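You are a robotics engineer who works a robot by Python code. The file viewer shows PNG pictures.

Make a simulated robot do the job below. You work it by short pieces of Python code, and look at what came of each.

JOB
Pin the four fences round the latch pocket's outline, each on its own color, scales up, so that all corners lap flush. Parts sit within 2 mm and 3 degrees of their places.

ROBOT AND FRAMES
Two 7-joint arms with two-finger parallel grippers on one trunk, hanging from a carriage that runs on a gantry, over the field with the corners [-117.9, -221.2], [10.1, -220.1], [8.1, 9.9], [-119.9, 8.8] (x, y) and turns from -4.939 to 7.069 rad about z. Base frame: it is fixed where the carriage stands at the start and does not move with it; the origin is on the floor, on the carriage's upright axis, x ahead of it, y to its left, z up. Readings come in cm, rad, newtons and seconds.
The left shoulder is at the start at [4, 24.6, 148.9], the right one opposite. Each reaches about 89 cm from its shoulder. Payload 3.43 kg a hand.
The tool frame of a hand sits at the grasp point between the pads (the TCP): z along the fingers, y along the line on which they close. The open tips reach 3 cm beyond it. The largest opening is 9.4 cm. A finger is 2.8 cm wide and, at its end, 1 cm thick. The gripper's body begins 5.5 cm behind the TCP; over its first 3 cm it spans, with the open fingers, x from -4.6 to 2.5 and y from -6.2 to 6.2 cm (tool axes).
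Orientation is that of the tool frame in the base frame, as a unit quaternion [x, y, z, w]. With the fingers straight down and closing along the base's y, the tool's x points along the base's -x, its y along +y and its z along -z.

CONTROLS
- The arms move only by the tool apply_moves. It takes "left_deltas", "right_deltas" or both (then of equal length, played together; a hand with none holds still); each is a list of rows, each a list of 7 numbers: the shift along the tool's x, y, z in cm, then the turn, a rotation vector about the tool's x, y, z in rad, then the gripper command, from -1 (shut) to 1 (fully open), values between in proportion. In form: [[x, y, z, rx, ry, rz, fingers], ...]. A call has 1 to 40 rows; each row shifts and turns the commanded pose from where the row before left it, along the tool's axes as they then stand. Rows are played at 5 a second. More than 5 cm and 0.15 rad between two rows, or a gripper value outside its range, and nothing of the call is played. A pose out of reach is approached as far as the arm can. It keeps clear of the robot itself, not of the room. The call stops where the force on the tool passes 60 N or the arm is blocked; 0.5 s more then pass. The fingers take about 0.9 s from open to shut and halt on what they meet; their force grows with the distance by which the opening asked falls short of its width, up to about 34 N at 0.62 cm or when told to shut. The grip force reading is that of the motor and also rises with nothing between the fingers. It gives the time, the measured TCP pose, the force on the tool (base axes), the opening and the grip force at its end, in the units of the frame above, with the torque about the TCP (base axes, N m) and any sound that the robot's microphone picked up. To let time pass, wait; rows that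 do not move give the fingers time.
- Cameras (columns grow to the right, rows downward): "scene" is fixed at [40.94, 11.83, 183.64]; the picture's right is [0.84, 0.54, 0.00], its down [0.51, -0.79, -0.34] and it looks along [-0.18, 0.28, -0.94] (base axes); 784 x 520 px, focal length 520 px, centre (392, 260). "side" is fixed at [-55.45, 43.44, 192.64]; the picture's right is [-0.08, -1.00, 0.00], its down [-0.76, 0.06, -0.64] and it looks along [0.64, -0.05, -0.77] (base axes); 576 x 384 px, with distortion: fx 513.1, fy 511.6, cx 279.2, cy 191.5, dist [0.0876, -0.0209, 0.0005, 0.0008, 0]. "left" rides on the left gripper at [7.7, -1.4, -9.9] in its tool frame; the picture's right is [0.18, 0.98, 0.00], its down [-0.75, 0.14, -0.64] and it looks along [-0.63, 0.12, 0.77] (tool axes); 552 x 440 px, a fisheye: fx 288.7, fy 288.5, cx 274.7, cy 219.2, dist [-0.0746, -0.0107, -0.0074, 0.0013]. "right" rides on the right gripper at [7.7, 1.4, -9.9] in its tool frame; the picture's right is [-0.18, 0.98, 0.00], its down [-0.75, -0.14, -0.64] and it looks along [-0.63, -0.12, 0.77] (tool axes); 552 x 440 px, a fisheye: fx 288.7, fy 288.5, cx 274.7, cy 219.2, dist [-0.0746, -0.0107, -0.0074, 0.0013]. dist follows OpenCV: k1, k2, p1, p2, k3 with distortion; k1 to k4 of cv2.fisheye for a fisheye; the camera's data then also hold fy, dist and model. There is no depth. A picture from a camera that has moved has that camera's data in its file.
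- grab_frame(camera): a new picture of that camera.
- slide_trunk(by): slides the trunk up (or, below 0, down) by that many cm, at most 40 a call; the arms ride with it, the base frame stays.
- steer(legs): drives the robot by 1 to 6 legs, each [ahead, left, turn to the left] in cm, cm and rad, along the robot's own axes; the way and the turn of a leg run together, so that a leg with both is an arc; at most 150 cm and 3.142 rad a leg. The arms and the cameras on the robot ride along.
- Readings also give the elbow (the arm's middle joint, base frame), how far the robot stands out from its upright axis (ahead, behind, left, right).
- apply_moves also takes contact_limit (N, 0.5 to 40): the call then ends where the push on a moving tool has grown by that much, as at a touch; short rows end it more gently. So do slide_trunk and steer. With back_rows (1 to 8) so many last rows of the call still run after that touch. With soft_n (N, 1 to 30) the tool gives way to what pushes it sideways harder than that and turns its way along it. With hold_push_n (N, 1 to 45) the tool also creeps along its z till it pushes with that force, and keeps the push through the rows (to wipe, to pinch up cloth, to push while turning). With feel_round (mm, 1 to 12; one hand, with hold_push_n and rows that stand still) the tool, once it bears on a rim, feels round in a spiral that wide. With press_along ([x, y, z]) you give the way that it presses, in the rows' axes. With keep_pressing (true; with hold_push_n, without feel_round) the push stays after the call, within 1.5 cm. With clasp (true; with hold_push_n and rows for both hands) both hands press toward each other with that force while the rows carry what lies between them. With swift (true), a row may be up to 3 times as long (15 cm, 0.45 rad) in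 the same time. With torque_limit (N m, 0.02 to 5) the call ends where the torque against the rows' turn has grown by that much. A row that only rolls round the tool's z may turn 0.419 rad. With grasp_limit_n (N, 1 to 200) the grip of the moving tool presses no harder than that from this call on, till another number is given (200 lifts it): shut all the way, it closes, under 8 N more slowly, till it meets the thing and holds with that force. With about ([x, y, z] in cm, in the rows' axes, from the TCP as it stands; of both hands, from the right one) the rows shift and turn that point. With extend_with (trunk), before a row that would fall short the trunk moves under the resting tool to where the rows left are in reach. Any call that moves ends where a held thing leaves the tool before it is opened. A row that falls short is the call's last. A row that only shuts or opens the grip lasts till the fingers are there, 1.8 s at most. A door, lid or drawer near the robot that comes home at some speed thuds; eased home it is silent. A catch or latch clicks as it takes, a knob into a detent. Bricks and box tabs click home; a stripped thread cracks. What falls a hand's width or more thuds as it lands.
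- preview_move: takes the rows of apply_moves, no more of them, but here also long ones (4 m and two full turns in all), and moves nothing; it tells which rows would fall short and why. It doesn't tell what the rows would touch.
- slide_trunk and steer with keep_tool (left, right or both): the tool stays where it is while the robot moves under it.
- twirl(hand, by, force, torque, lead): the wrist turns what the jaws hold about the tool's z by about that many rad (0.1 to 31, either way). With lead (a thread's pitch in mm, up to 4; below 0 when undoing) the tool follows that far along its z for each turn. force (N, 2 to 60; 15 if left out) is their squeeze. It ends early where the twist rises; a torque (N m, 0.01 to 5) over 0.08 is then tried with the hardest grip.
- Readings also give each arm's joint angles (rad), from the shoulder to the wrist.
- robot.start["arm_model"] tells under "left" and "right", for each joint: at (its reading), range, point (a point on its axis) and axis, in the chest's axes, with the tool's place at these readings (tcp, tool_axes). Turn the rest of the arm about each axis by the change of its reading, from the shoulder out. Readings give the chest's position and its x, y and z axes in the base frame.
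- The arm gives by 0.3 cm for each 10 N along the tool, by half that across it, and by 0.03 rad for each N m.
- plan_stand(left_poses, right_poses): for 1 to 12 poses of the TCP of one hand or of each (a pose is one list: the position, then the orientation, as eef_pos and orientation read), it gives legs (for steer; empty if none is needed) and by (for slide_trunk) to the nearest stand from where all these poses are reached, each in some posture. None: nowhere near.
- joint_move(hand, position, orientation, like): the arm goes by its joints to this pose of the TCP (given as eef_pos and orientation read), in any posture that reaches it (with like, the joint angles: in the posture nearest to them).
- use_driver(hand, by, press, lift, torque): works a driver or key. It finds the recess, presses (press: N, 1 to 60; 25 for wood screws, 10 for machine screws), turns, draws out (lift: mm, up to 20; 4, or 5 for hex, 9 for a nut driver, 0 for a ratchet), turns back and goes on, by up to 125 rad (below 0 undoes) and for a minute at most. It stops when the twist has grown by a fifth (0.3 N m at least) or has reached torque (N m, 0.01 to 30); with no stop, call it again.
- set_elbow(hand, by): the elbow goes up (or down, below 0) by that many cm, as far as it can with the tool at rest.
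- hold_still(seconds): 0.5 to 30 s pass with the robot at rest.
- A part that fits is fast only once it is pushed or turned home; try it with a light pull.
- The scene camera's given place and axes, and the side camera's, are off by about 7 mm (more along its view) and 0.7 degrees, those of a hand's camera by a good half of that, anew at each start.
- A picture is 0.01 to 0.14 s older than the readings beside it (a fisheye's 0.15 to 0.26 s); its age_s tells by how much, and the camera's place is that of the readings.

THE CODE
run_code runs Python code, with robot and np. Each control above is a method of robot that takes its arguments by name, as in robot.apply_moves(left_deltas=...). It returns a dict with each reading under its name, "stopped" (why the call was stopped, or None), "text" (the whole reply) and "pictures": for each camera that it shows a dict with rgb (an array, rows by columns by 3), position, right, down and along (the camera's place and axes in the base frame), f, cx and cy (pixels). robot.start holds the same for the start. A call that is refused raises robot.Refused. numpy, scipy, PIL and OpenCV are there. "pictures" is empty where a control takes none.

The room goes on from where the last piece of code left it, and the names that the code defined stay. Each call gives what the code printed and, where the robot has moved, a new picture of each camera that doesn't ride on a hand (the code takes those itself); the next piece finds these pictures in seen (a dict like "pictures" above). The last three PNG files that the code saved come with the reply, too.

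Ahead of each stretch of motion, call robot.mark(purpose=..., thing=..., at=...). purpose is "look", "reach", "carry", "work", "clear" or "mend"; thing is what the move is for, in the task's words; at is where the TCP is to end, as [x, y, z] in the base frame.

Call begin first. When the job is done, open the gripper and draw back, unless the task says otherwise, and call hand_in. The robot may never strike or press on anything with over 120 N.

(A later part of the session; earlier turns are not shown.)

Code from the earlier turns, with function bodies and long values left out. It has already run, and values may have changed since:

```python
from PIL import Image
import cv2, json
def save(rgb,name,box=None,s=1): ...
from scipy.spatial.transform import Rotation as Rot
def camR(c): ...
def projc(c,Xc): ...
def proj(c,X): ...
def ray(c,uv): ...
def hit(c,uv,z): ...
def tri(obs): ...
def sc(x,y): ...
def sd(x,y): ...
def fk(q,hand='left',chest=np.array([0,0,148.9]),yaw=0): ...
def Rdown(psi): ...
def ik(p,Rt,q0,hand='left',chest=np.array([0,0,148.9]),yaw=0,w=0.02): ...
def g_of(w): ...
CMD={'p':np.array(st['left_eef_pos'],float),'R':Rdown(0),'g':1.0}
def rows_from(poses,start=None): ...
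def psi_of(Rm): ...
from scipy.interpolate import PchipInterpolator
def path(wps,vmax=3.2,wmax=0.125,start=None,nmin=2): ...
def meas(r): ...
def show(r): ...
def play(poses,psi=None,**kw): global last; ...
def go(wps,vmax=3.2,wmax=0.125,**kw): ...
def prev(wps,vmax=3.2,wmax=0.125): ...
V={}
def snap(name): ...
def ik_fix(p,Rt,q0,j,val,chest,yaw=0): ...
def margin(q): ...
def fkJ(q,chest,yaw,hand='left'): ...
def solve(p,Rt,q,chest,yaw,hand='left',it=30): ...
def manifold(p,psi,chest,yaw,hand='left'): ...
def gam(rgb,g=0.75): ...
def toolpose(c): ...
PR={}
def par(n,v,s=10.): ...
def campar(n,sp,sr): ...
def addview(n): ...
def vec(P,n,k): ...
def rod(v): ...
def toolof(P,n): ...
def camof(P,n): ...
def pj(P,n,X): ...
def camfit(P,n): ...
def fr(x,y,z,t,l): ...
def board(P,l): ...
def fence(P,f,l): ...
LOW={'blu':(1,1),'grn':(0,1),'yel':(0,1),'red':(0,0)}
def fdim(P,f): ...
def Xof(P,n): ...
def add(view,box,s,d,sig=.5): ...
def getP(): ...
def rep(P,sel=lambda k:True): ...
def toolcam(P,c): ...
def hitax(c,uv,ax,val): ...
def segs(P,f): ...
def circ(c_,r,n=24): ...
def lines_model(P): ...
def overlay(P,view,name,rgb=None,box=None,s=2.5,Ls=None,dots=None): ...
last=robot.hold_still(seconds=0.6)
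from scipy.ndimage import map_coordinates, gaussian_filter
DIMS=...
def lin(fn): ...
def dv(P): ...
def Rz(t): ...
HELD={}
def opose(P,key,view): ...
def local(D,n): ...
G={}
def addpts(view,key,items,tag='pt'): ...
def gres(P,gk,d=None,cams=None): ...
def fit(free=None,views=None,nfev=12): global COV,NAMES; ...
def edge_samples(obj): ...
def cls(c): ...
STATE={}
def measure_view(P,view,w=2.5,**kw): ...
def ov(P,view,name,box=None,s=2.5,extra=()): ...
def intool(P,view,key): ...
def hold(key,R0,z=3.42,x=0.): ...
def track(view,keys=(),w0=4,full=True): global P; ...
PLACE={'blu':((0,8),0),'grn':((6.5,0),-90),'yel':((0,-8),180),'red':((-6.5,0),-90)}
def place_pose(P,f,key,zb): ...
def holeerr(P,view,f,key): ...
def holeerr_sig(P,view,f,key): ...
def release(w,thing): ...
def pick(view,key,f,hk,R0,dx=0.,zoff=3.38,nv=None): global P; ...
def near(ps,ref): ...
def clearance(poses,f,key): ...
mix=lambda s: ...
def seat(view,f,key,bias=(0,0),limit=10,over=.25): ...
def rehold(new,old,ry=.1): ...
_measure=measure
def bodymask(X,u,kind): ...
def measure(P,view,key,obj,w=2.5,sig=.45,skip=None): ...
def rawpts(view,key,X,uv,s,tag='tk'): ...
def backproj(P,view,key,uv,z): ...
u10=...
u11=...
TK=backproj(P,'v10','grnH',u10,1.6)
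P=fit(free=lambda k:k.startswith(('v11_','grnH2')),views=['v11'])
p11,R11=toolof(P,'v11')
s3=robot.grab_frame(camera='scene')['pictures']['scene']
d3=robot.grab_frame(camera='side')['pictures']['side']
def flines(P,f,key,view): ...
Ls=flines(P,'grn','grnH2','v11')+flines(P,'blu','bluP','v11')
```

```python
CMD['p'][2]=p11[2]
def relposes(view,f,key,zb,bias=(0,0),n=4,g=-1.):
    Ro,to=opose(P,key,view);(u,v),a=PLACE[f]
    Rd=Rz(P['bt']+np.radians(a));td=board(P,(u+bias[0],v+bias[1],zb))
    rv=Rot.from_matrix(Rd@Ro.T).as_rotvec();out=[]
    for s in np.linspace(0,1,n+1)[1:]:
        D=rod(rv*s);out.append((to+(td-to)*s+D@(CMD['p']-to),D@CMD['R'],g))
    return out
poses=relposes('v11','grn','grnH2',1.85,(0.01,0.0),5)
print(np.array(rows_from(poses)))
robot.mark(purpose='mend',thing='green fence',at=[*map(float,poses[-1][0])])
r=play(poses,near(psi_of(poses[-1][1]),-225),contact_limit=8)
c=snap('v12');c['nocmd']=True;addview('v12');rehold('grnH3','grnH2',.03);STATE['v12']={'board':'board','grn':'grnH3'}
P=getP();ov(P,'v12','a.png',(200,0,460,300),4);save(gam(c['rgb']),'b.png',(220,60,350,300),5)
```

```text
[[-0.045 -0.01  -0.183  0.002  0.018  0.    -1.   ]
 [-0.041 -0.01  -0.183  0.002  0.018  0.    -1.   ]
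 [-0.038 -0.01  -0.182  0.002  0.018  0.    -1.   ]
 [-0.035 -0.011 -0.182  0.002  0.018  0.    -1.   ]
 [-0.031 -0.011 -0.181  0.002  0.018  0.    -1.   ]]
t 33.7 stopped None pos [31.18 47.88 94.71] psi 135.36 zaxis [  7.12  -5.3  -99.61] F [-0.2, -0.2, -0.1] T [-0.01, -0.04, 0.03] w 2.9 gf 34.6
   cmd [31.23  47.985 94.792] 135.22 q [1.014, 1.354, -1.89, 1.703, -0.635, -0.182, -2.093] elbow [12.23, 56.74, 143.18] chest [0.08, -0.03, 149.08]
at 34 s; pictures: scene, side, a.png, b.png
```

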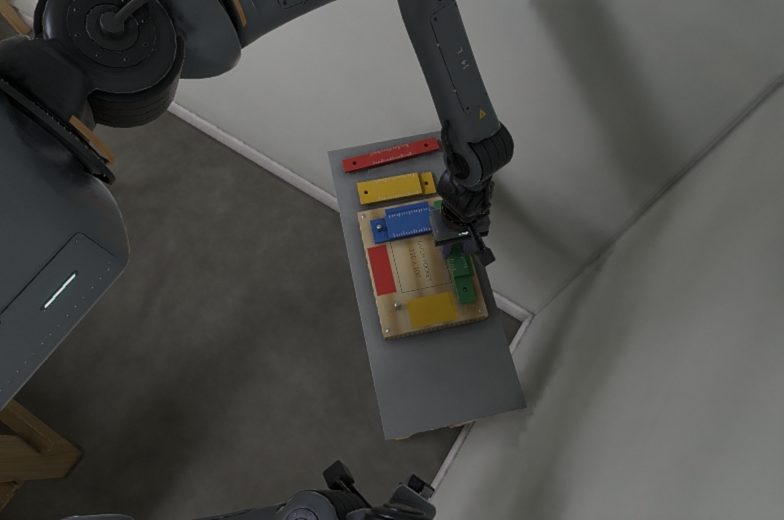

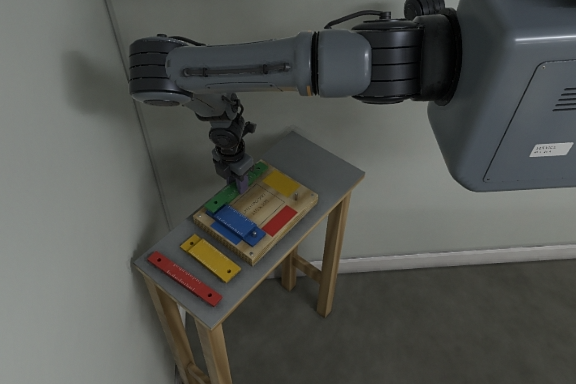

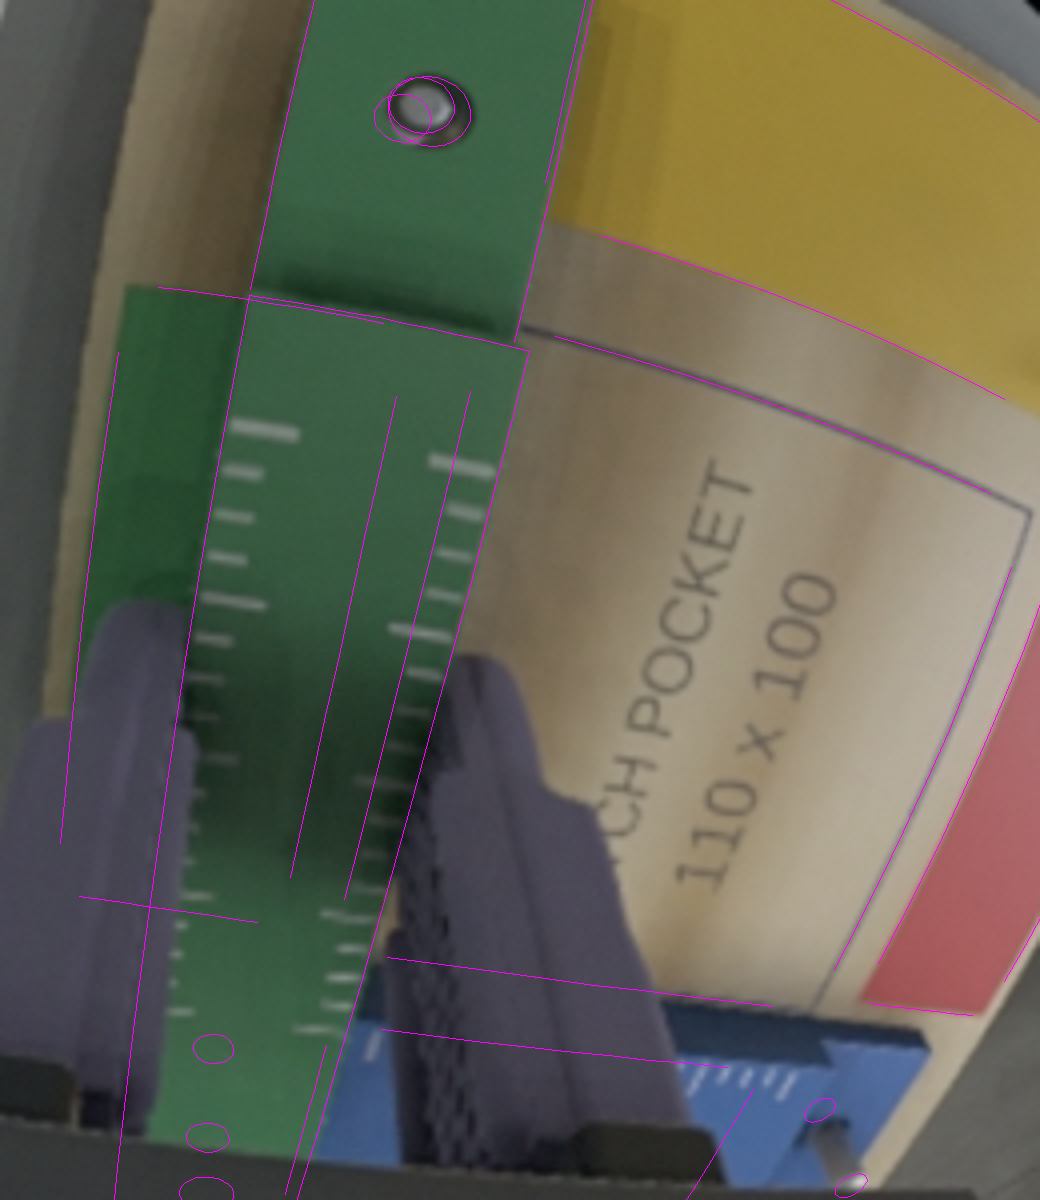

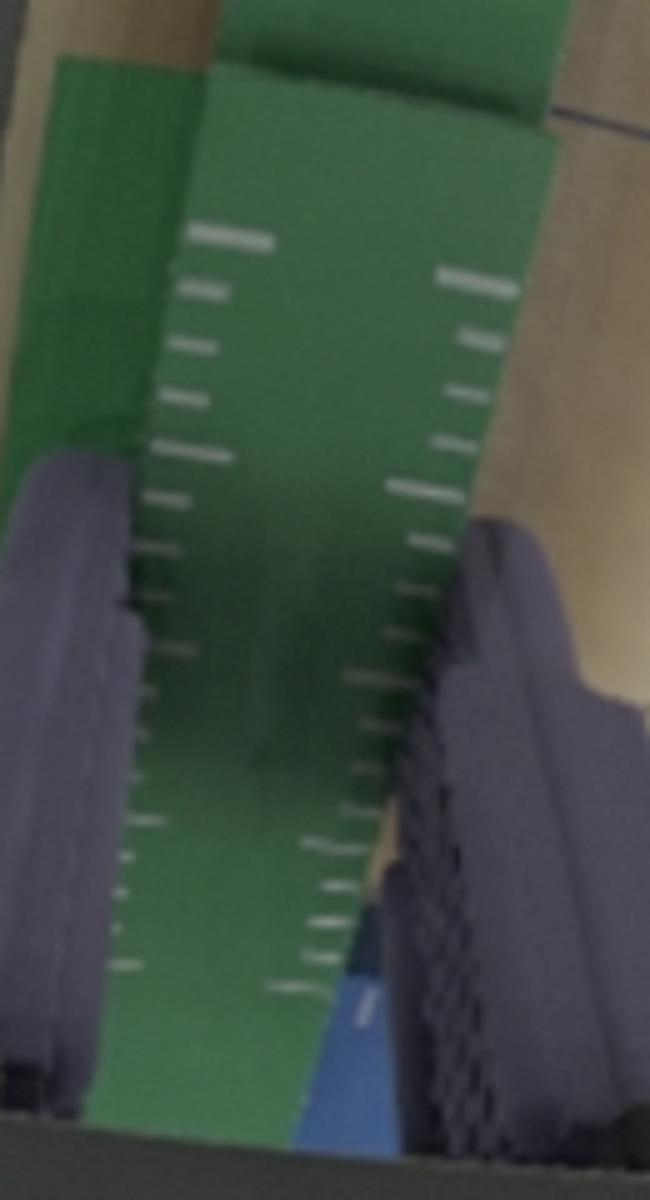

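```python
for k in [k for k in PR if k.startswith('grnH3_')]: del PR[k]
del HELD['grnH3'];STATE['v12']={'board':'board'}
rawpts('v12','grnH2',TK,u11,.3)
P=track('v12',[],3,full=False);P=fit(nfev=6)
STATE['v12']['grn']='grnH2'
print(holeerr(P,'v12','grn','grnH2'),holeerr_sig(P,'v12','grn','grnH2'));rep(P,lambda k:k.startswith(('grnH','v12')))
a=ov(P,'v12',None,(290,8,326,44),22);b_=Image.fromarray(gam(V['v12']['rgb'],.55)).crop((290,8,326,44)).resize((792,792),Image.BICUBIC)
Image.fromarray(np.hstack([a,b_])).save('a.png')
ov(P,'v12','b.png',(200,0,500,300),4)
```

```text
rms 0.78 89
rms 0.77 90
v12 {'board': 66}
rms 0.79 92
rms 0.63 3422
[[-0.075  0.098  1.762]
 [-0.077  0.098  1.739]] [[0.02  0.027 0.045]
 [0.02  0.027 0.086]]
grnH_px 0.008±0.03; grnH_py -0.001±0.02; grnH_pz 3.466±0.14; grnH_rx 0.04±0.23°; grnH_ry 0.21±0.27°; grnH_rz 0.11±0.11°; grnH2_px -0.051±0.04; grnH2_py -0.006±0.01; grnH2_pz 3.346±0.12; grnH2_rx -0.12±0.23°; grnH2_ry -4.83±0.35°; grnH2_rz 0.04±0.09°; v12_px -0.002±0.03; v12_rx 0.08±0.10°; v12_py -0.023±0.03; v12_ry 0.30±0.12°; v12_pz -0.064±0.03; v12_rz 0.03±0.05°
at 34 s; pictures: a.png, b.png
```

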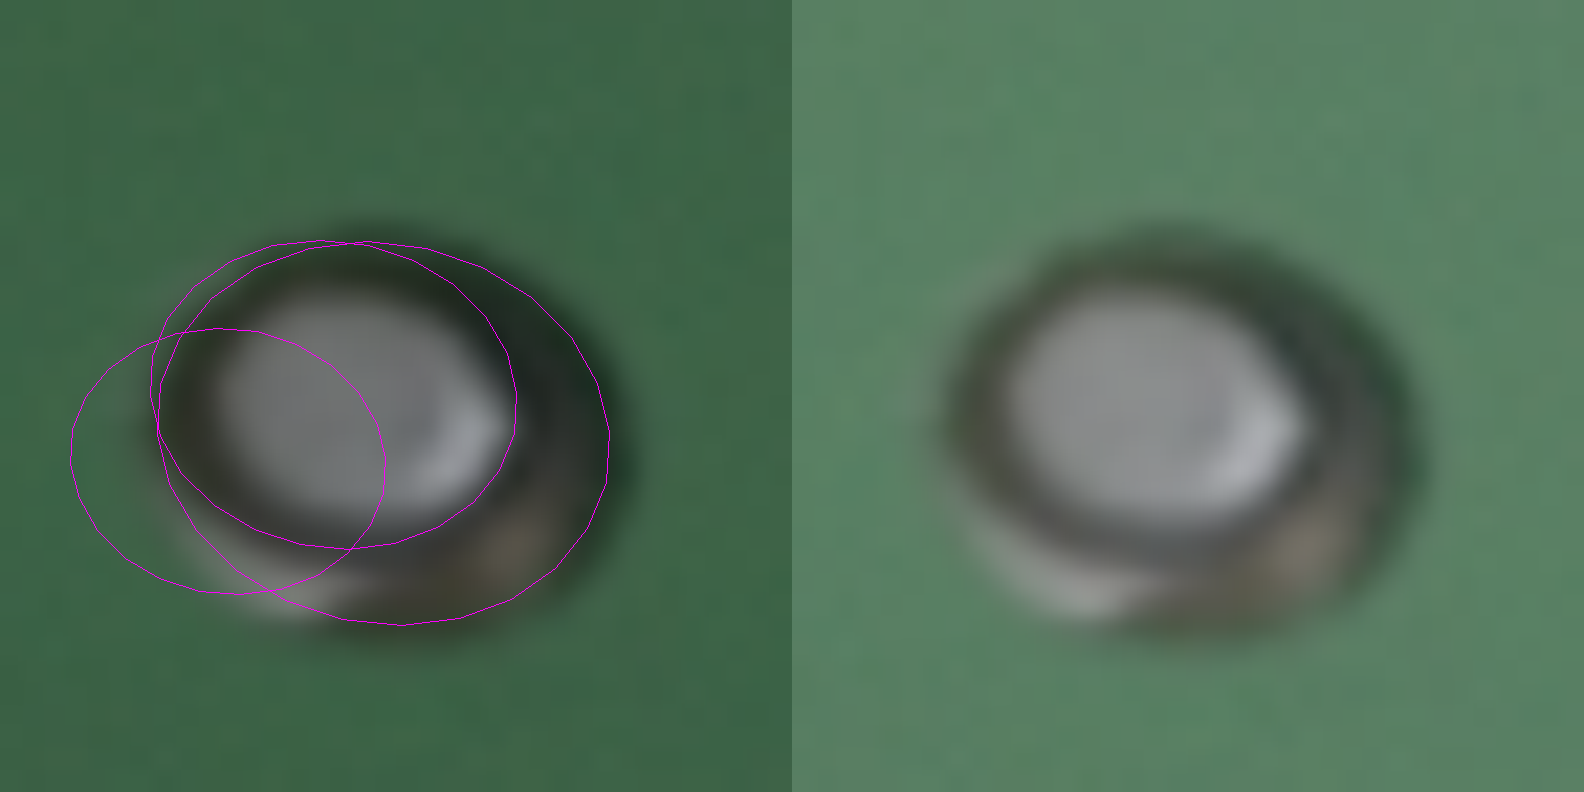

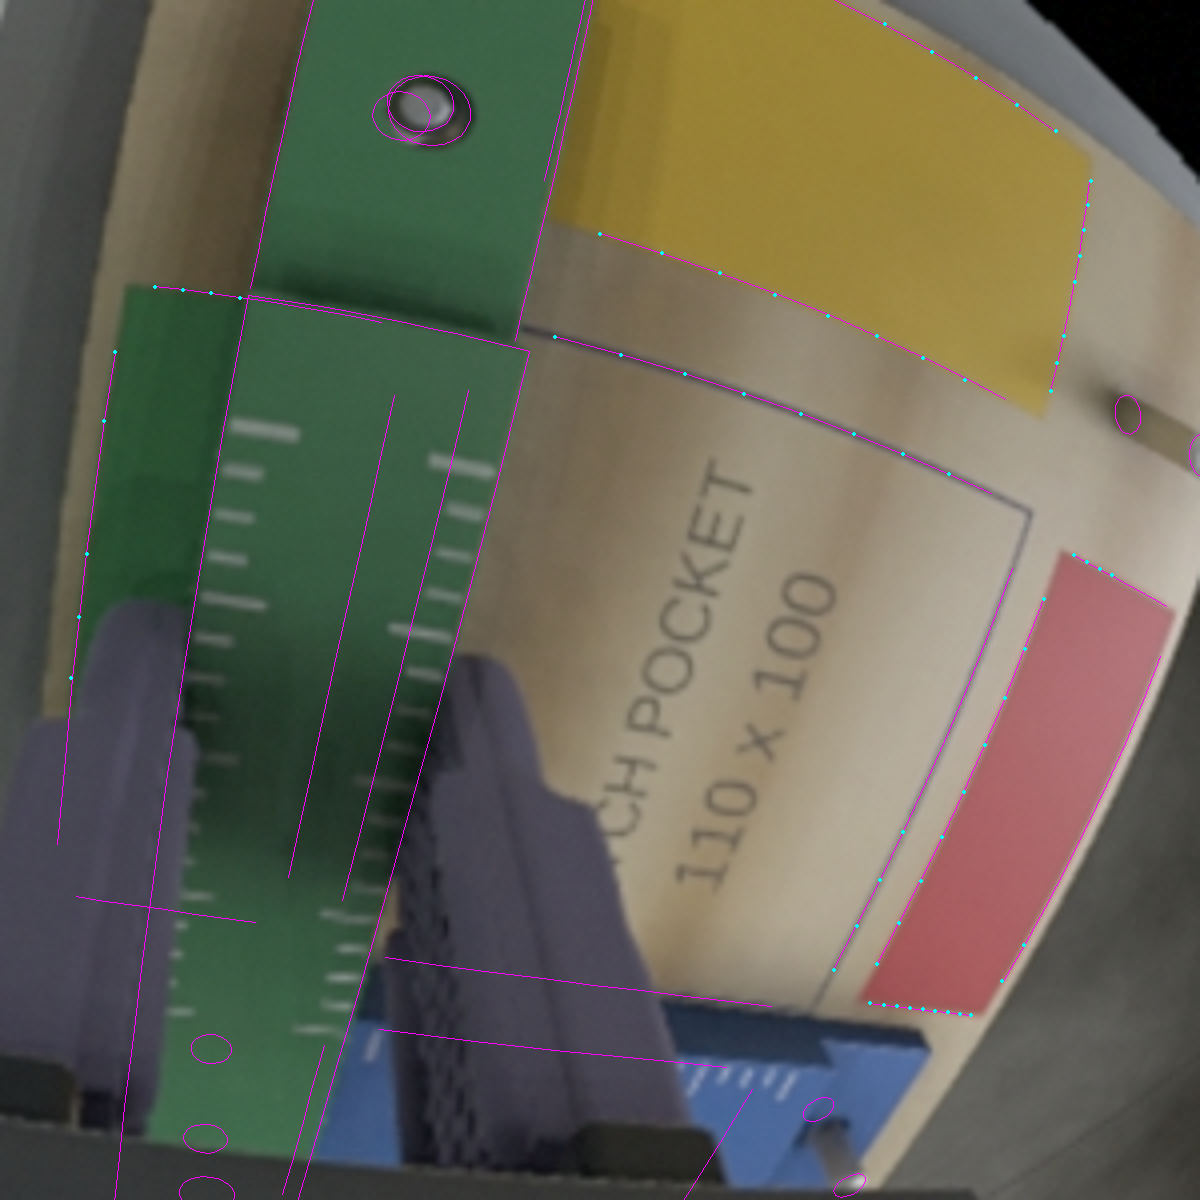

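```python
def edge_rows(view,rows,x0,x1):
    img=V[view]['rgb'].astype(float);out=[]
    for y in rows:
        xa,xb=x0(y),x1(y);xs=np.arange(xa,xb+.01,.1)
        pf=np.stack([map_coordinates(img[...,k],[0*xs+y,xs],order=1) for k in range(3)],1)
        z=(pf-pf[-1])@(pf[0]-pf[-1])/np.sum((pf[0]-pf[-1])**2);out.append((xa+np.trapezoid(z,xs),y))
    return np.array(out)
for v,key,rows in(('v9','grnH',range(245,285,6)),('v10','grnH',range(244,280,6)),('v11','grnH2',range(262,288,5)),('v12','grnH2',range(258,288,5))):
    Ro,to=opose(P,key,v);L_=pj(P,v,np.linspace((-10,-1.5,1.6),(0,-1.5,1.6),50)@Ro.T+to);o=np.argsort(L_[:,1])
    fx=lambda y:np.interp(y,L_[o,1],L_[o,0])
    uv=edge_rows(v,rows,lambda y:fx(y)-3,lambda y:fx(y)+3.5)
    print(v,backproj(P,v,key,uv,1.6)[:,:2].round(2).tolist())
save(gam(V['v12']['rgb']),'a.png',(270,235,440,305),9)
```

```text
v9 [[-3.41, -1.49], [-3.91, -1.49], [-4.43, -1.48], [-4.99, -1.41], [-5.55, -1.48], [-6.15, -1.48], [-6.8, -1.44]]
v10 [[-3.32, -1.57], [-3.83, -1.48], [-4.34, -1.49], [-4.88, -1.5], [-5.45, -1.49], [-6.05, -1.5]]
v11 [[-4.4, -1.52], [-4.81, -1.51], [-5.23, -1.52], [-5.67, -1.51], [-6.13, -1.52], [-6.61, -1.51]]
v12 [[-4.08, -1.52], [-4.48, -1.52], [-4.89, -1.52], [-5.32, -1.52], [-5.76, -1.52], [-6.22, -1.52]]
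at 34 s; pictures: a.png
```

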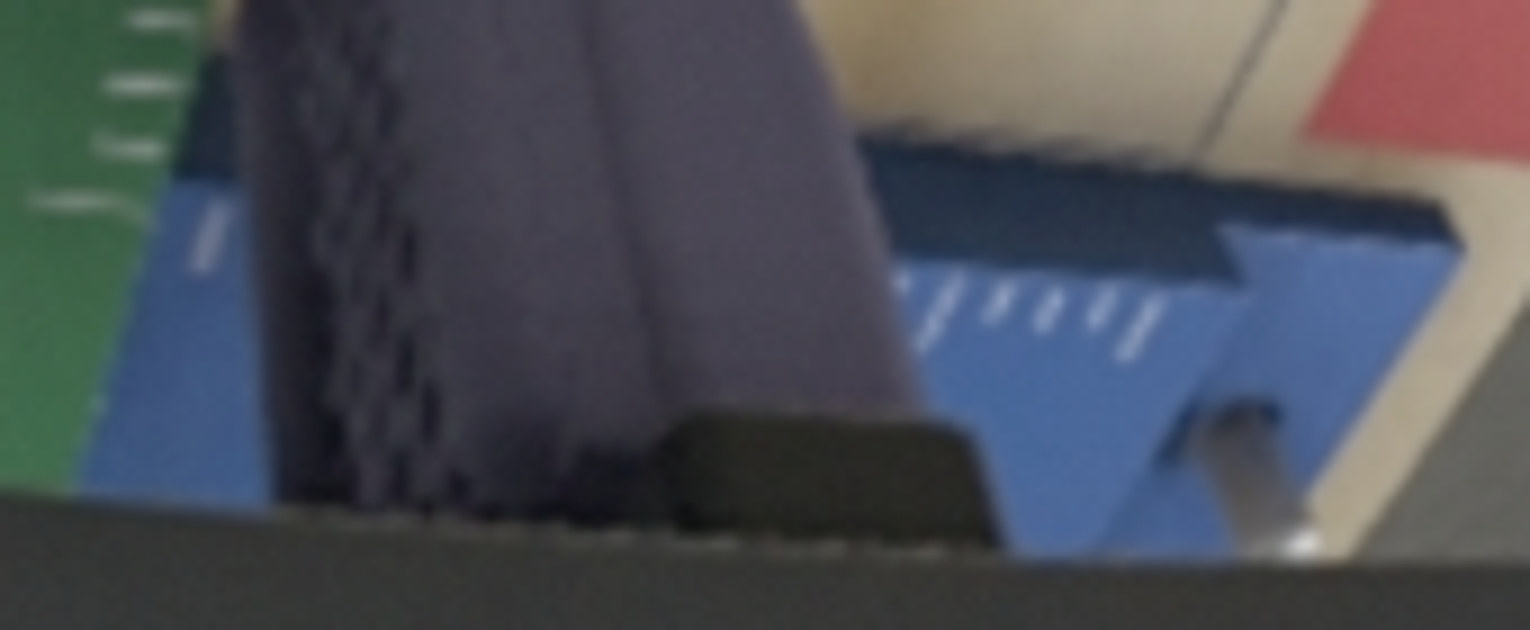

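```python
uv=np.array([(211,236),(940,312),(1143,328),(1465,248),(1218,229),(1247,290),(180,182)])/9+[270,235]-.5
for u,z in zip(uv,(1.6,1.6,1.6,.8,.8,1.6,1.6)): print(backproj(P,'v12','board',u[None],z))
p12,R12=toolof(P,'v12');print(p12,CMD['p'],R12[:,2],CMD['R'][:,2])
```

```text
[[4.041 5.918 1.6  ]]
[[-1.958  5.917  1.6  ]]
[[-3.963  5.909  1.6  ]]
[[-7.779  5.377  0.8  ]]
[[-4.82   5.427  0.8  ]]
[[-4.791  5.392  1.6  ]]
[[4.379 5.435 1.6  ]]
[31.248 47.931 94.705] [31.23  47.985 94.792] [ 0.066 -0.051 -0.997] [ 0.07  -0.057 -0.996]
at 34 s; pictures: none, as the robot has not moved
```

```python
def nudge(du,dv_,dz=0.,dyaw=0.,n=2,**kw):
    d=Rz(P['bt'])@np.array([du,dv_,dz]);poses=[(CMD['p']+d*s,Rz(np.radians(dyaw)*s)@CMD['R'],CMD['g']) for s in np.linspace(0,1,n+1)[1:]]
    return play(poses,CMD['psi']+dyaw,**kw)
r=nudge(.10,-.10,-.05,-.08)
c=snap('v13');c['nocmd']=True;addview('v13');STATE['v13']={'board':'board'};rawpts('v13','grnH2',TK,u11,.3)
P=track('v13',[],3,full=False);STATE['v13']['grn']='grnH2'
print(holeerr(P,'v13','grn','grnH2'))
a=ov(P,'v13',None,(290,8,326,44),22);b_=Image.fromarray(gam(V['v13']['rgb'],.55)).crop((290,8,326,44)).resize((792,792),Image.BICUBIC)
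Image.fromarray(np.hstack([a,b_])).save('a.png')
```

```text
t 34.4 stopped None pos [31.33 48.08 94.78] psi 135.37 zaxis [  6.93  -5.22 -99.62] F [-0.6, -0.1, -1.5] T [0.01, 0.03, -0.02] w 2.9 gf 34.0
   cmd [31.371 47.986 94.742] 135.14 q [1.014, 1.349, -1.888, 1.698, -0.639, -0.178, -2.093] elbow [12.3, 57.1, 142.75] chest [0.08, -0.04, 149.08]
rms 0.63 86
rms 0.63 90
v13 {'board': 66}
rms 0.62 92
[[0.025 0.071 1.78 ]
 [0.005 0.071 1.809]]
at 34 s; pictures: scene, side, a.png
```

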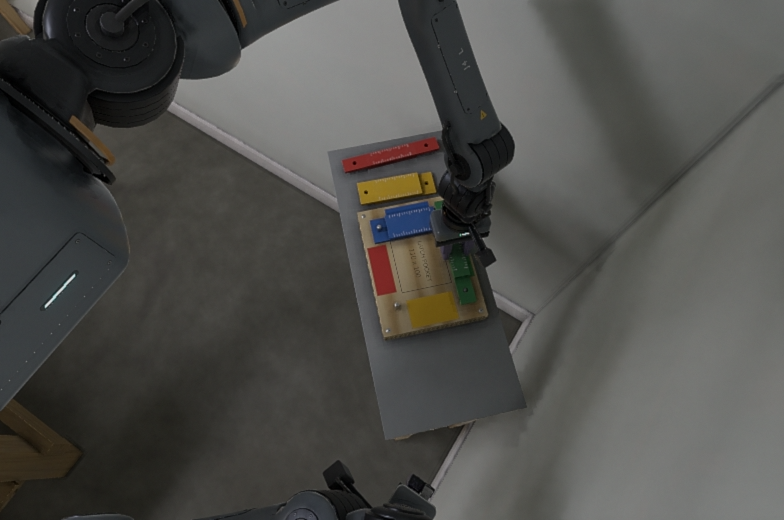

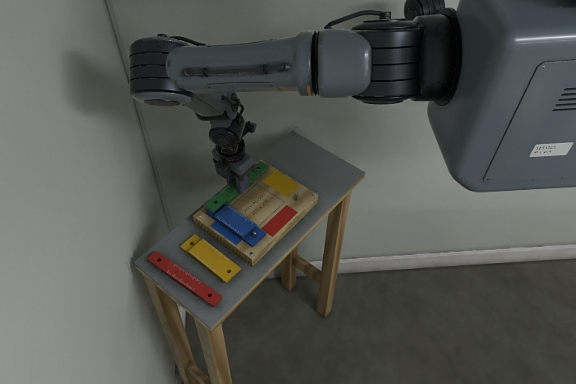

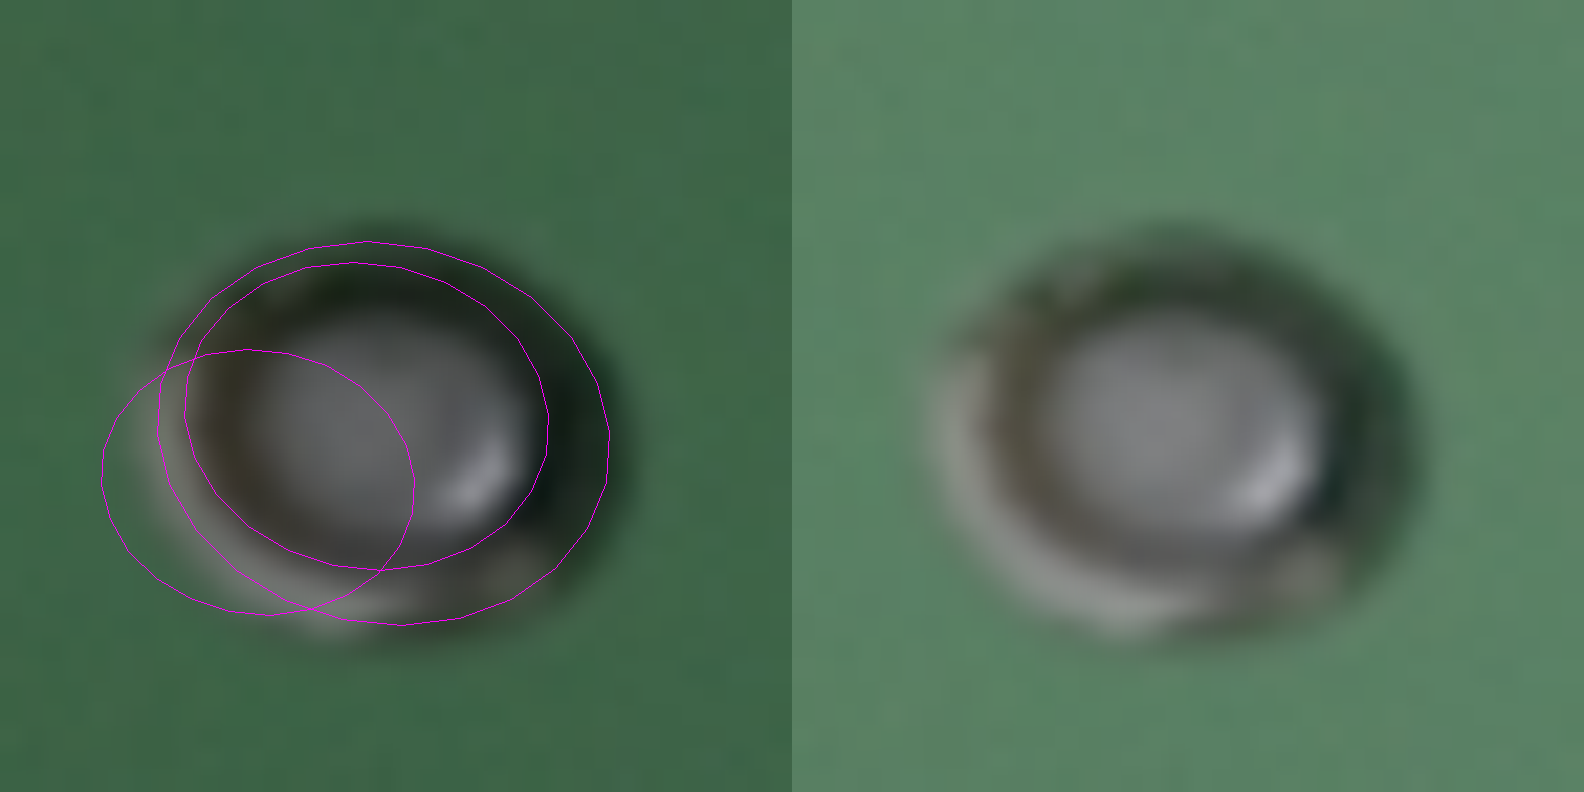

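```python
def steps(seq,**kw):
    poses=[(CMD['p']+Rz(P['bt'])@np.array(d,float),CMD['R'],CMD['g']) for d in seq]
    return play(poses,CMD['psi'],**kw)
robot.mark(purpose='carry',thing='green fence',at=[float(CMD['p'][0]),float(CMD['p'][1]),93.0])
r=steps([(0,-.06,-.05),(0,-.06,-.2),(0,-.06,-.4),(0,-.06,-.6),(0,-.07,-.75)],contact_limit=2.5)
c=snap('v14');c['nocmd']=True;addview('v14');STATE['v14']={'board':'board'}
def tickshift(a,b,box=(240,95,330,265)):
    ga,gb=[cv2.cvtColor(V[x]['rgb'],cv2.COLOR_RGB2GRAY).astype(np.float32) for x in(a,b)];out=[]
    for (x0,y0,x1,y1) in((258,100,280,135),(300,108,320,140),(275,232,284,262)):
        m=np.eye(2,3,dtype=np.float32);m[:,2]=(x0,y0)
        try: cc,m=cv2.findTransformECC(ga[y0:y1,x0:x1],gb,m,cv2.MOTION_TRANSLATION,(3,100,1e-5),None,1);out.append((np.round(m[:,2]-(x0,y0),2).tolist(),round(cc,2)))
        except Exception as e: out.append(None)
    return out
print(tickshift('v13','v14'))
P=track('v14',[],3,full=False);STATE['v14']['grn']='grnH2';print(holeerr(P,'v14','grn','grnH2'))
ov(P,'v14','a.png',(200,0,460,300),4)
```

```text
t 36.0 stopped stopped in row 5 (left hand): the force on the tool changed by as much as was asked; the commanded pose now lies on the row's line, as far along as the tool got pos [31.45 47.95 94.2 ] psi 135.16 zaxis [  6.77  -5.6  -99.61] F [-0.5, -0.9, -0.1] T [-0.04, 0.0, -0.05] w 2.9 gf 34.2
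   cmd [31.421 47.937 93.992] 135.14 q [1.007, 1.339, -1.888, 1.681, -0.632, -0.171, -2.098] elbow [12.43, 56.77, 142.67] chest [0.07, -0.04, 149.08]
[([0.02, -0.02], 1.0), ([0.02, 0.02], 1.0), ([0.01, -0.01], 0.99)]
rms 0.38 58
rms 0.42 63
v14 {'board': 60}
rms 0.42 66
[[ 0.109 -0.036  1.31 ]
 [ 0.05  -0.036  1.36 ]]
at 36 s; pictures: scene, side, a.png
```

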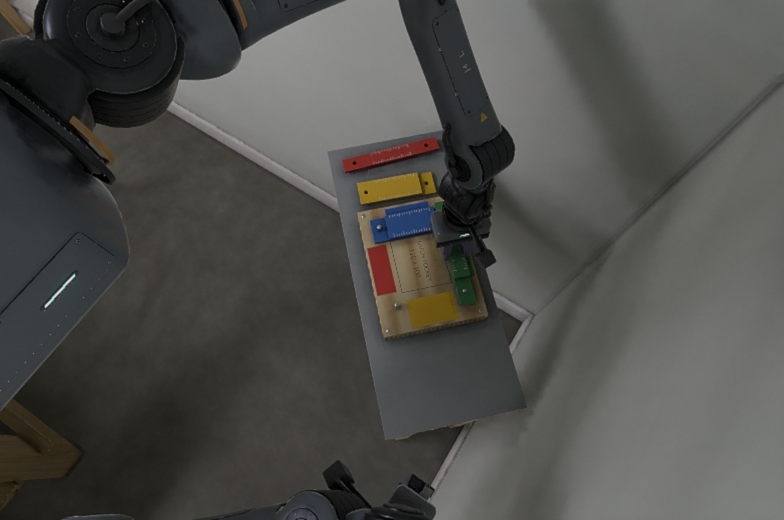

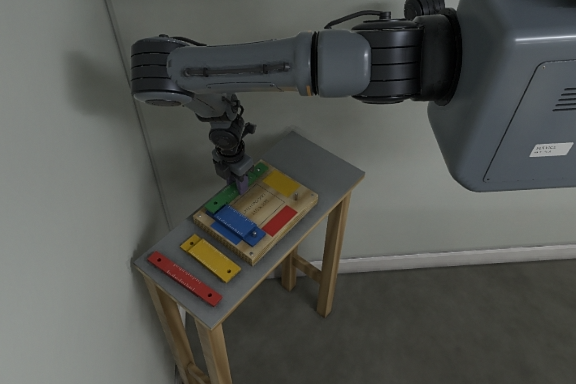

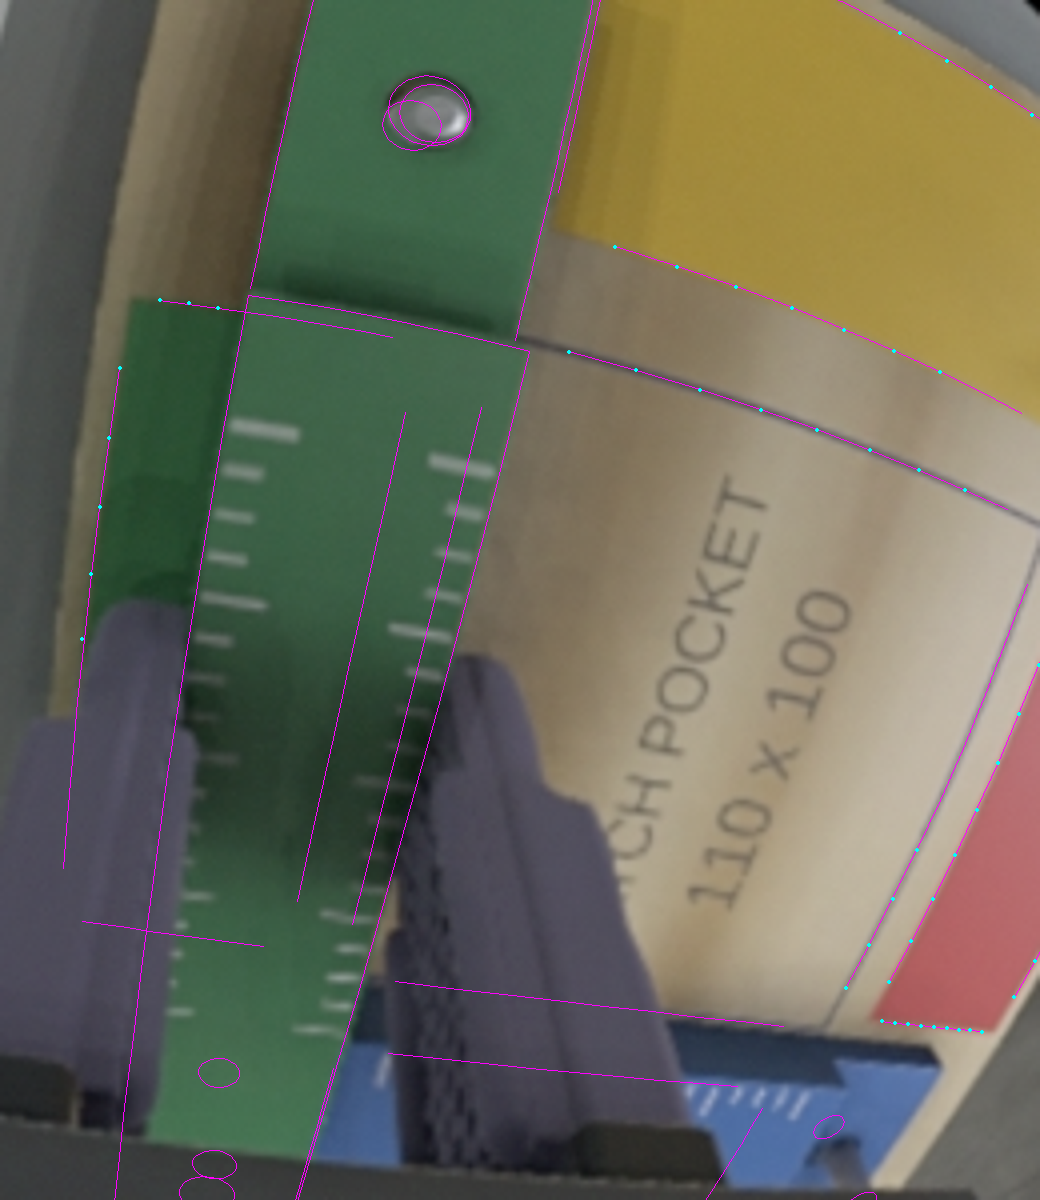

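```python
p14,R14=toolof(P,'v14');print(p14,CMD['p']);CMD['p'][2]=p14[2]-.03
Rn=Rz(np.radians(.15))@CMD['R']
seq=[(-.04,-.01,-.03),(-.04,-.01,-.2),(-.04,-.02,-.42),(-.04,-.02,-.65),(-.04,-.02,-.9),(-.04,-.02,-1.15),(-.04,-.02,-1.4),(-.04,-.02,-1.6)]
poses=[(CMD['p']+Rz(P['bt'])@np.array(d,float),Rn,-1.) for d in seq]
r=play(poses,CMD['psi']+.15,contact_limit=7)
c=snap('v15');c['nocmd']=True;addview('v15');STATE['v15']={'board':'board'}
print(tickshift('v13','v15'))
P=track('v15',[],4,full=False);STATE['v15']['grn']='grnH2';print(holeerr(P,'v15','grn','grnH2'))
ov(P,'v15','a.png',(200,0,460,300),4)
save(gam(robot.grab_frame(camera='side')['pictures']['side']['rgb']),'b.png',(190,160,280,235),12)
```

```text
[31.446 47.963 94.289] [31.421 47.937 93.992]
t 38.4 stopped stopped in row 8 (left hand): the force on the tool changed by as much as was asked; the commanded pose now lies on the row's line, as far along as the tool got pos [31.42 47.97 92.87] psi 135.38 zaxis [  7.07  -5.93 -99.57] F [-0.4, -0.9, -0.2] T [0.02, -0.02, 0.03] w 2.86 gf 34.1
   cmd [31.407 47.895 92.659] 135.29 q [0.977, 1.309, -1.895, 1.642, -0.592, -0.164, -2.101] elbow [13.03, 56.57, 141.6] chest [0.08, -0.03, 149.07]
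[([0.04, 0.09], 1.0), ([0.07, 0.13], 1.0), ([0.1, -0.02], 0.99)]
rms 0.27 53
rms 0.28 59
v15 {'board': 58}
rms 0.28 64
[[ 0.071 -0.04  -0.172]
 [ 0.055 -0.04  -0.07 ]]
at 38 s; pictures: scene, side, a.png, b.png
```

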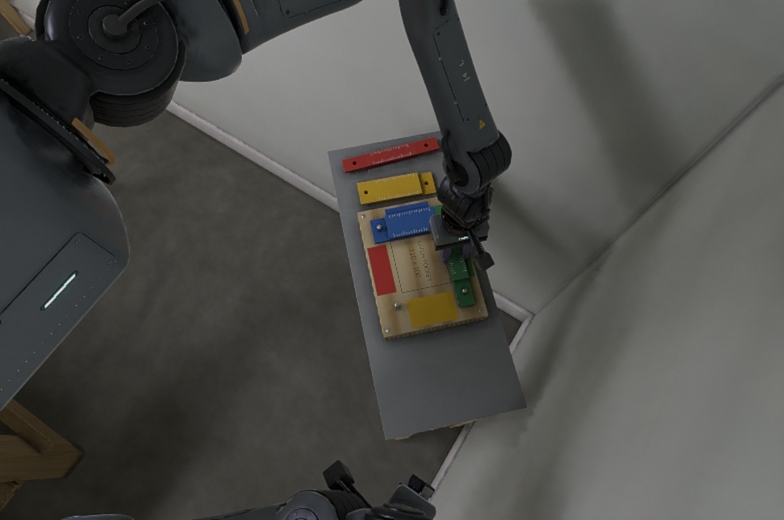

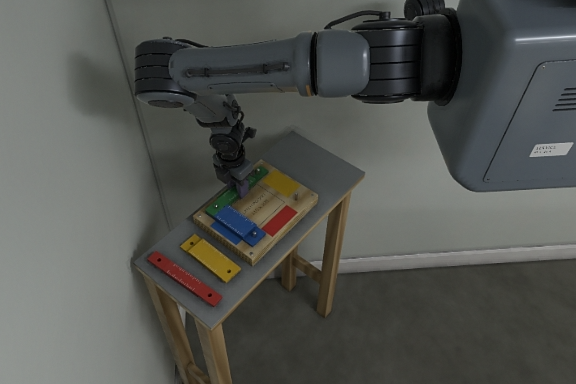

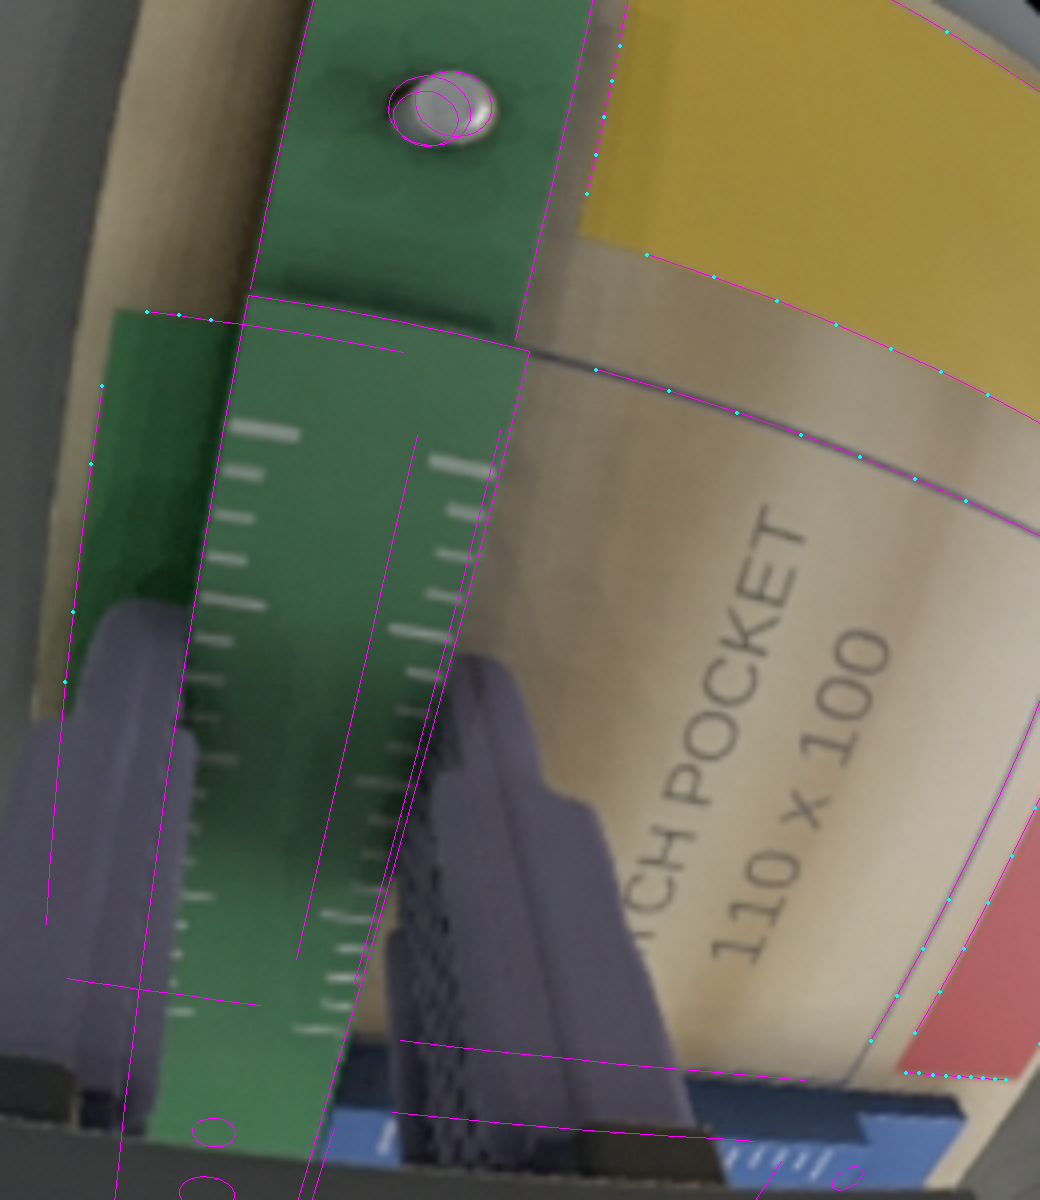

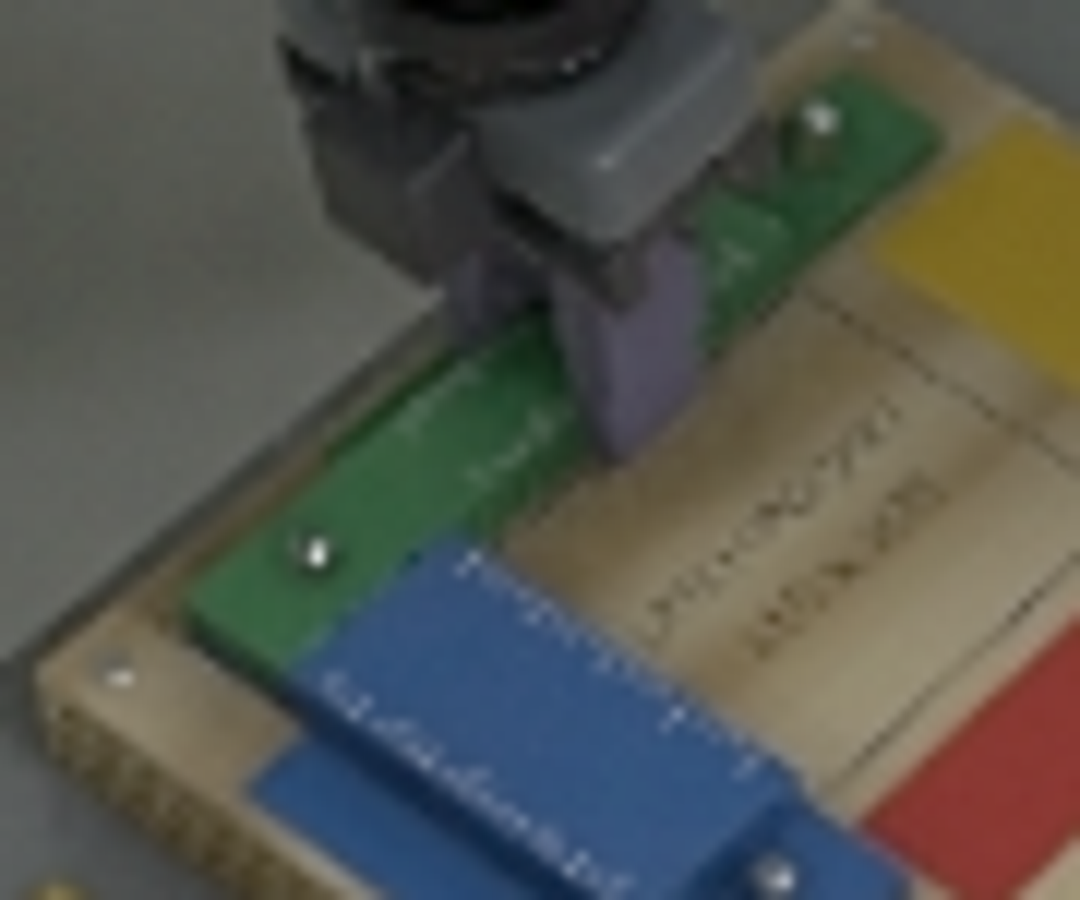

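```python
p15,R15=toolof(P,'v15');CMD['p'][2]=p15[2]
def path(wps,vmax=3.2,wmax=0.125,start=None,nmin=2,still=0,Eend=None):
    s=start or CMD
    ps0=s['psi']
    K=np.array([[*s['p'],ps0,s['g']]]+[[*w[0],w[1],w[2]] for w in wps],float)
    d=np.maximum(np.linalg.norm(np.diff(K[:,:3],axis=0),axis=1)/vmax,np.abs(np.radians(np.diff(K[:,3])))/wmax)+1e-3
    t=np.r_[0,np.cumsum(d)]
    f=PchipInterpolator(t,K) if len(K)>2 else (lambda x: K[0]+np.outer(np.atleast_1d(x)/t[-1],K[1]-K[0]))
    tt=np.linspace(0,t[-1],600);Q=f(tt)
    dd=np.maximum(np.linalg.norm(np.diff(Q[:,:3],axis=0),axis=1)/vmax,np.abs(np.radians(np.diff(Q[:,3])))/wmax)+1e-9
    a=np.r_[0,np.cumsum(dd)]
    n=max(nmin,int(np.ceil(a[-1]))+2);v=np.ones(n)
    if n>=5: v[0]=v[-1]=.35;v[1]=v[-2]=.75
    elif n>=3: v[0]=v[-1]=.6
    ss=np.cumsum(v)/v.sum();Q=f(np.interp(ss*a[-1],a,tt))
    e0=Rot.from_matrix(Rdown(ps0).T@s['R']).as_rotvec();e1=np.zeros(3) if Eend is None else Eend
    out=[(q[:3],Rdown(q[3])@rod(e0+(e1-e0)*np.clip((x-.15)/.6,0,1)),float(np.clip(q[4],-1,1))) for q,x in zip(Q,ss)]
    return out+[out[-1]]*still,Q[-1,3]
yp=np.array([P['yelX'],P['yelY']]);ypsi=np.degrees(P['yelT'])-180
rp_=np.array([P['redX'],P['redY']]);rpsi=np.degrees(P['redT'])
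ypl=board(P,(0,-8,0))[:2];rpl=board(P,(-6.5,0,0))[:2];bt=np.degrees(P['bt'])
route=[((*CMD['p'][:2],97.5),CMD['psi']),((*yp,97),ypsi),((*yp,89.5),ypsi),((*yp,97),ypsi),((*(yp+ypl)/2,97.5),ypsi+90),((*ypl,97),bt),((*ypl,93),bt),((*ypl,97),bt),((*rp_,97),rpsi),((*rp_,89.5),rpsi),((*rp_,97),rpsi),((*rpl,97),bt-90),((*rpl,93),bt-90)]
print(robot.preview_move(left_deltas=rows_from([(np.array(p),Rdown(a),0) for p,a in route]))['text'])
route2=[((*CMD['p'][:2],97.5),CMD['psi']),((*(CMD['p'][:2]+yp)/2,97.5),-90),((*yp,97),ypsi+180),((*yp,89.5),ypsi+180),((*yp,97),ypsi+180),((*(yp+ypl)/2,97.5),ypsi+90),((*ypl,97),bt-180),((*ypl,93),bt-180),((*ypl,97),bt-180),((*rp_,97),rpsi-180),((*rp_,89.5),rpsi-180),((*rp_,97),rpsi-180),((*rpl,97),bt-90),((*rpl,93),bt-90)]
print(robot.preview_move(left_deltas=rows_from([(np.array(p),Rdown(a),0) for p,a in route2]))['text'])
```

```text
every row is in reach
every row is in reach
at 38 s; pictures: scene, side
```

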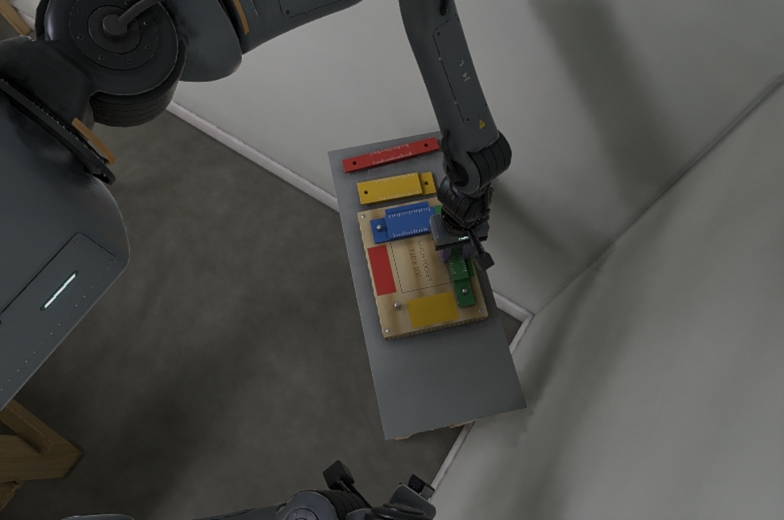

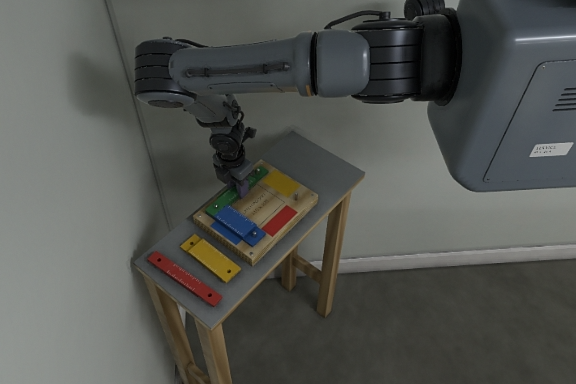

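```python
r=release(4.4,'green fence')
p0=CMD['p'].copy();a0=CMD['psi'];mix=lambda s:p0[:2]*(1-s)+yp*s
wp=[((*p0[:2],95.8),a0,g_of(4.4)),((*mix(.13),97.6),a0+10,g_of(4.8)),((*mix(.9),97.0),ypsi-6,g_of(6.0)),((*yp,92.6),ypsi,g_of(6.0))]
poses,ps=path(wp,3.0,.12,still=1)
print(np.array([Rz(P['bt']).T@(p-board(P,(0,0,0))) for p,_,_ in poses]).round(1).tolist())
pv=robot.preview_move(left_deltas=rows_from(poses))['text'];print(pv)
if 'every row' in pv:
    robot.mark(purpose='reach',thing='yellow fence',at=[*map(float,yp),89.5])
    r=play(poses,ps)
    c=snap('v16');c['nocmd']=True;addview('v16');STATE['v16']={'board':'board','yel':'yel','red':'red'}
    P=getP();ov(P,'v16','a.png',(0,0,552,300),3)
```

```text
t 39.0 stopped None pos [31.42 47.98 92.87] psi 135.38 zaxis [  7.07  -5.93 -99.57] F [-0.5, -0.6, -0.7] T [-0.02, -0.02, 0.01] w 4.43 gf 0.0
   cmd [31.407 47.895 92.832] 135.29 q [0.977, 1.309, -1.895, 1.642, -0.592, -0.164, -2.101] elbow [13.03, 56.57, 141.6] chest [0.08, -0.03, 149.08]
[[6.5, 0.2, 4.2], [6.5, 0.2, 6.4], [5.8, 1.8, 7.8], [5.3, 3.2, 8.0], [4.7, 4.5, 8.0], [4.2, 5.8, 8.0], [3.7, 7.0, 8.0], [3.3, 8.1, 7.9], [2.8, 9.3, 7.9], [2.3, 10.4, 7.8], [1.8, 11.6, 7.8], [1.4, 12.8, 7.7], [0.8, 14.1, 7.6], [0.2, 15.5, 7.5], [-0.4, 17.0, 6.0], [-0.6, 17.7, 4.0], [-0.8, 18.0, 3.0], [-0.8, 18.0, 3.0]]
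every row is in reach
t 42.9 stopped None pos [13.68 55.27 92.64] psi -135.95 zaxis [   0.52   -0.22 -100.  ] F [-0.3, 0.1, 0.5] T [0.02, 0.0, -0.01] w 5.99 gf 0.0
   cmd [13.649 55.224 92.6  ] -135.48 q [0.754, 1.583, -2.007, 1.758, -0.321, -0.166, -0.75] elbow [4.54, 58.45, 146.41] chest [0.08, -0.03, 149.08]
at 43 s; pictures: scene, side, a.png
```

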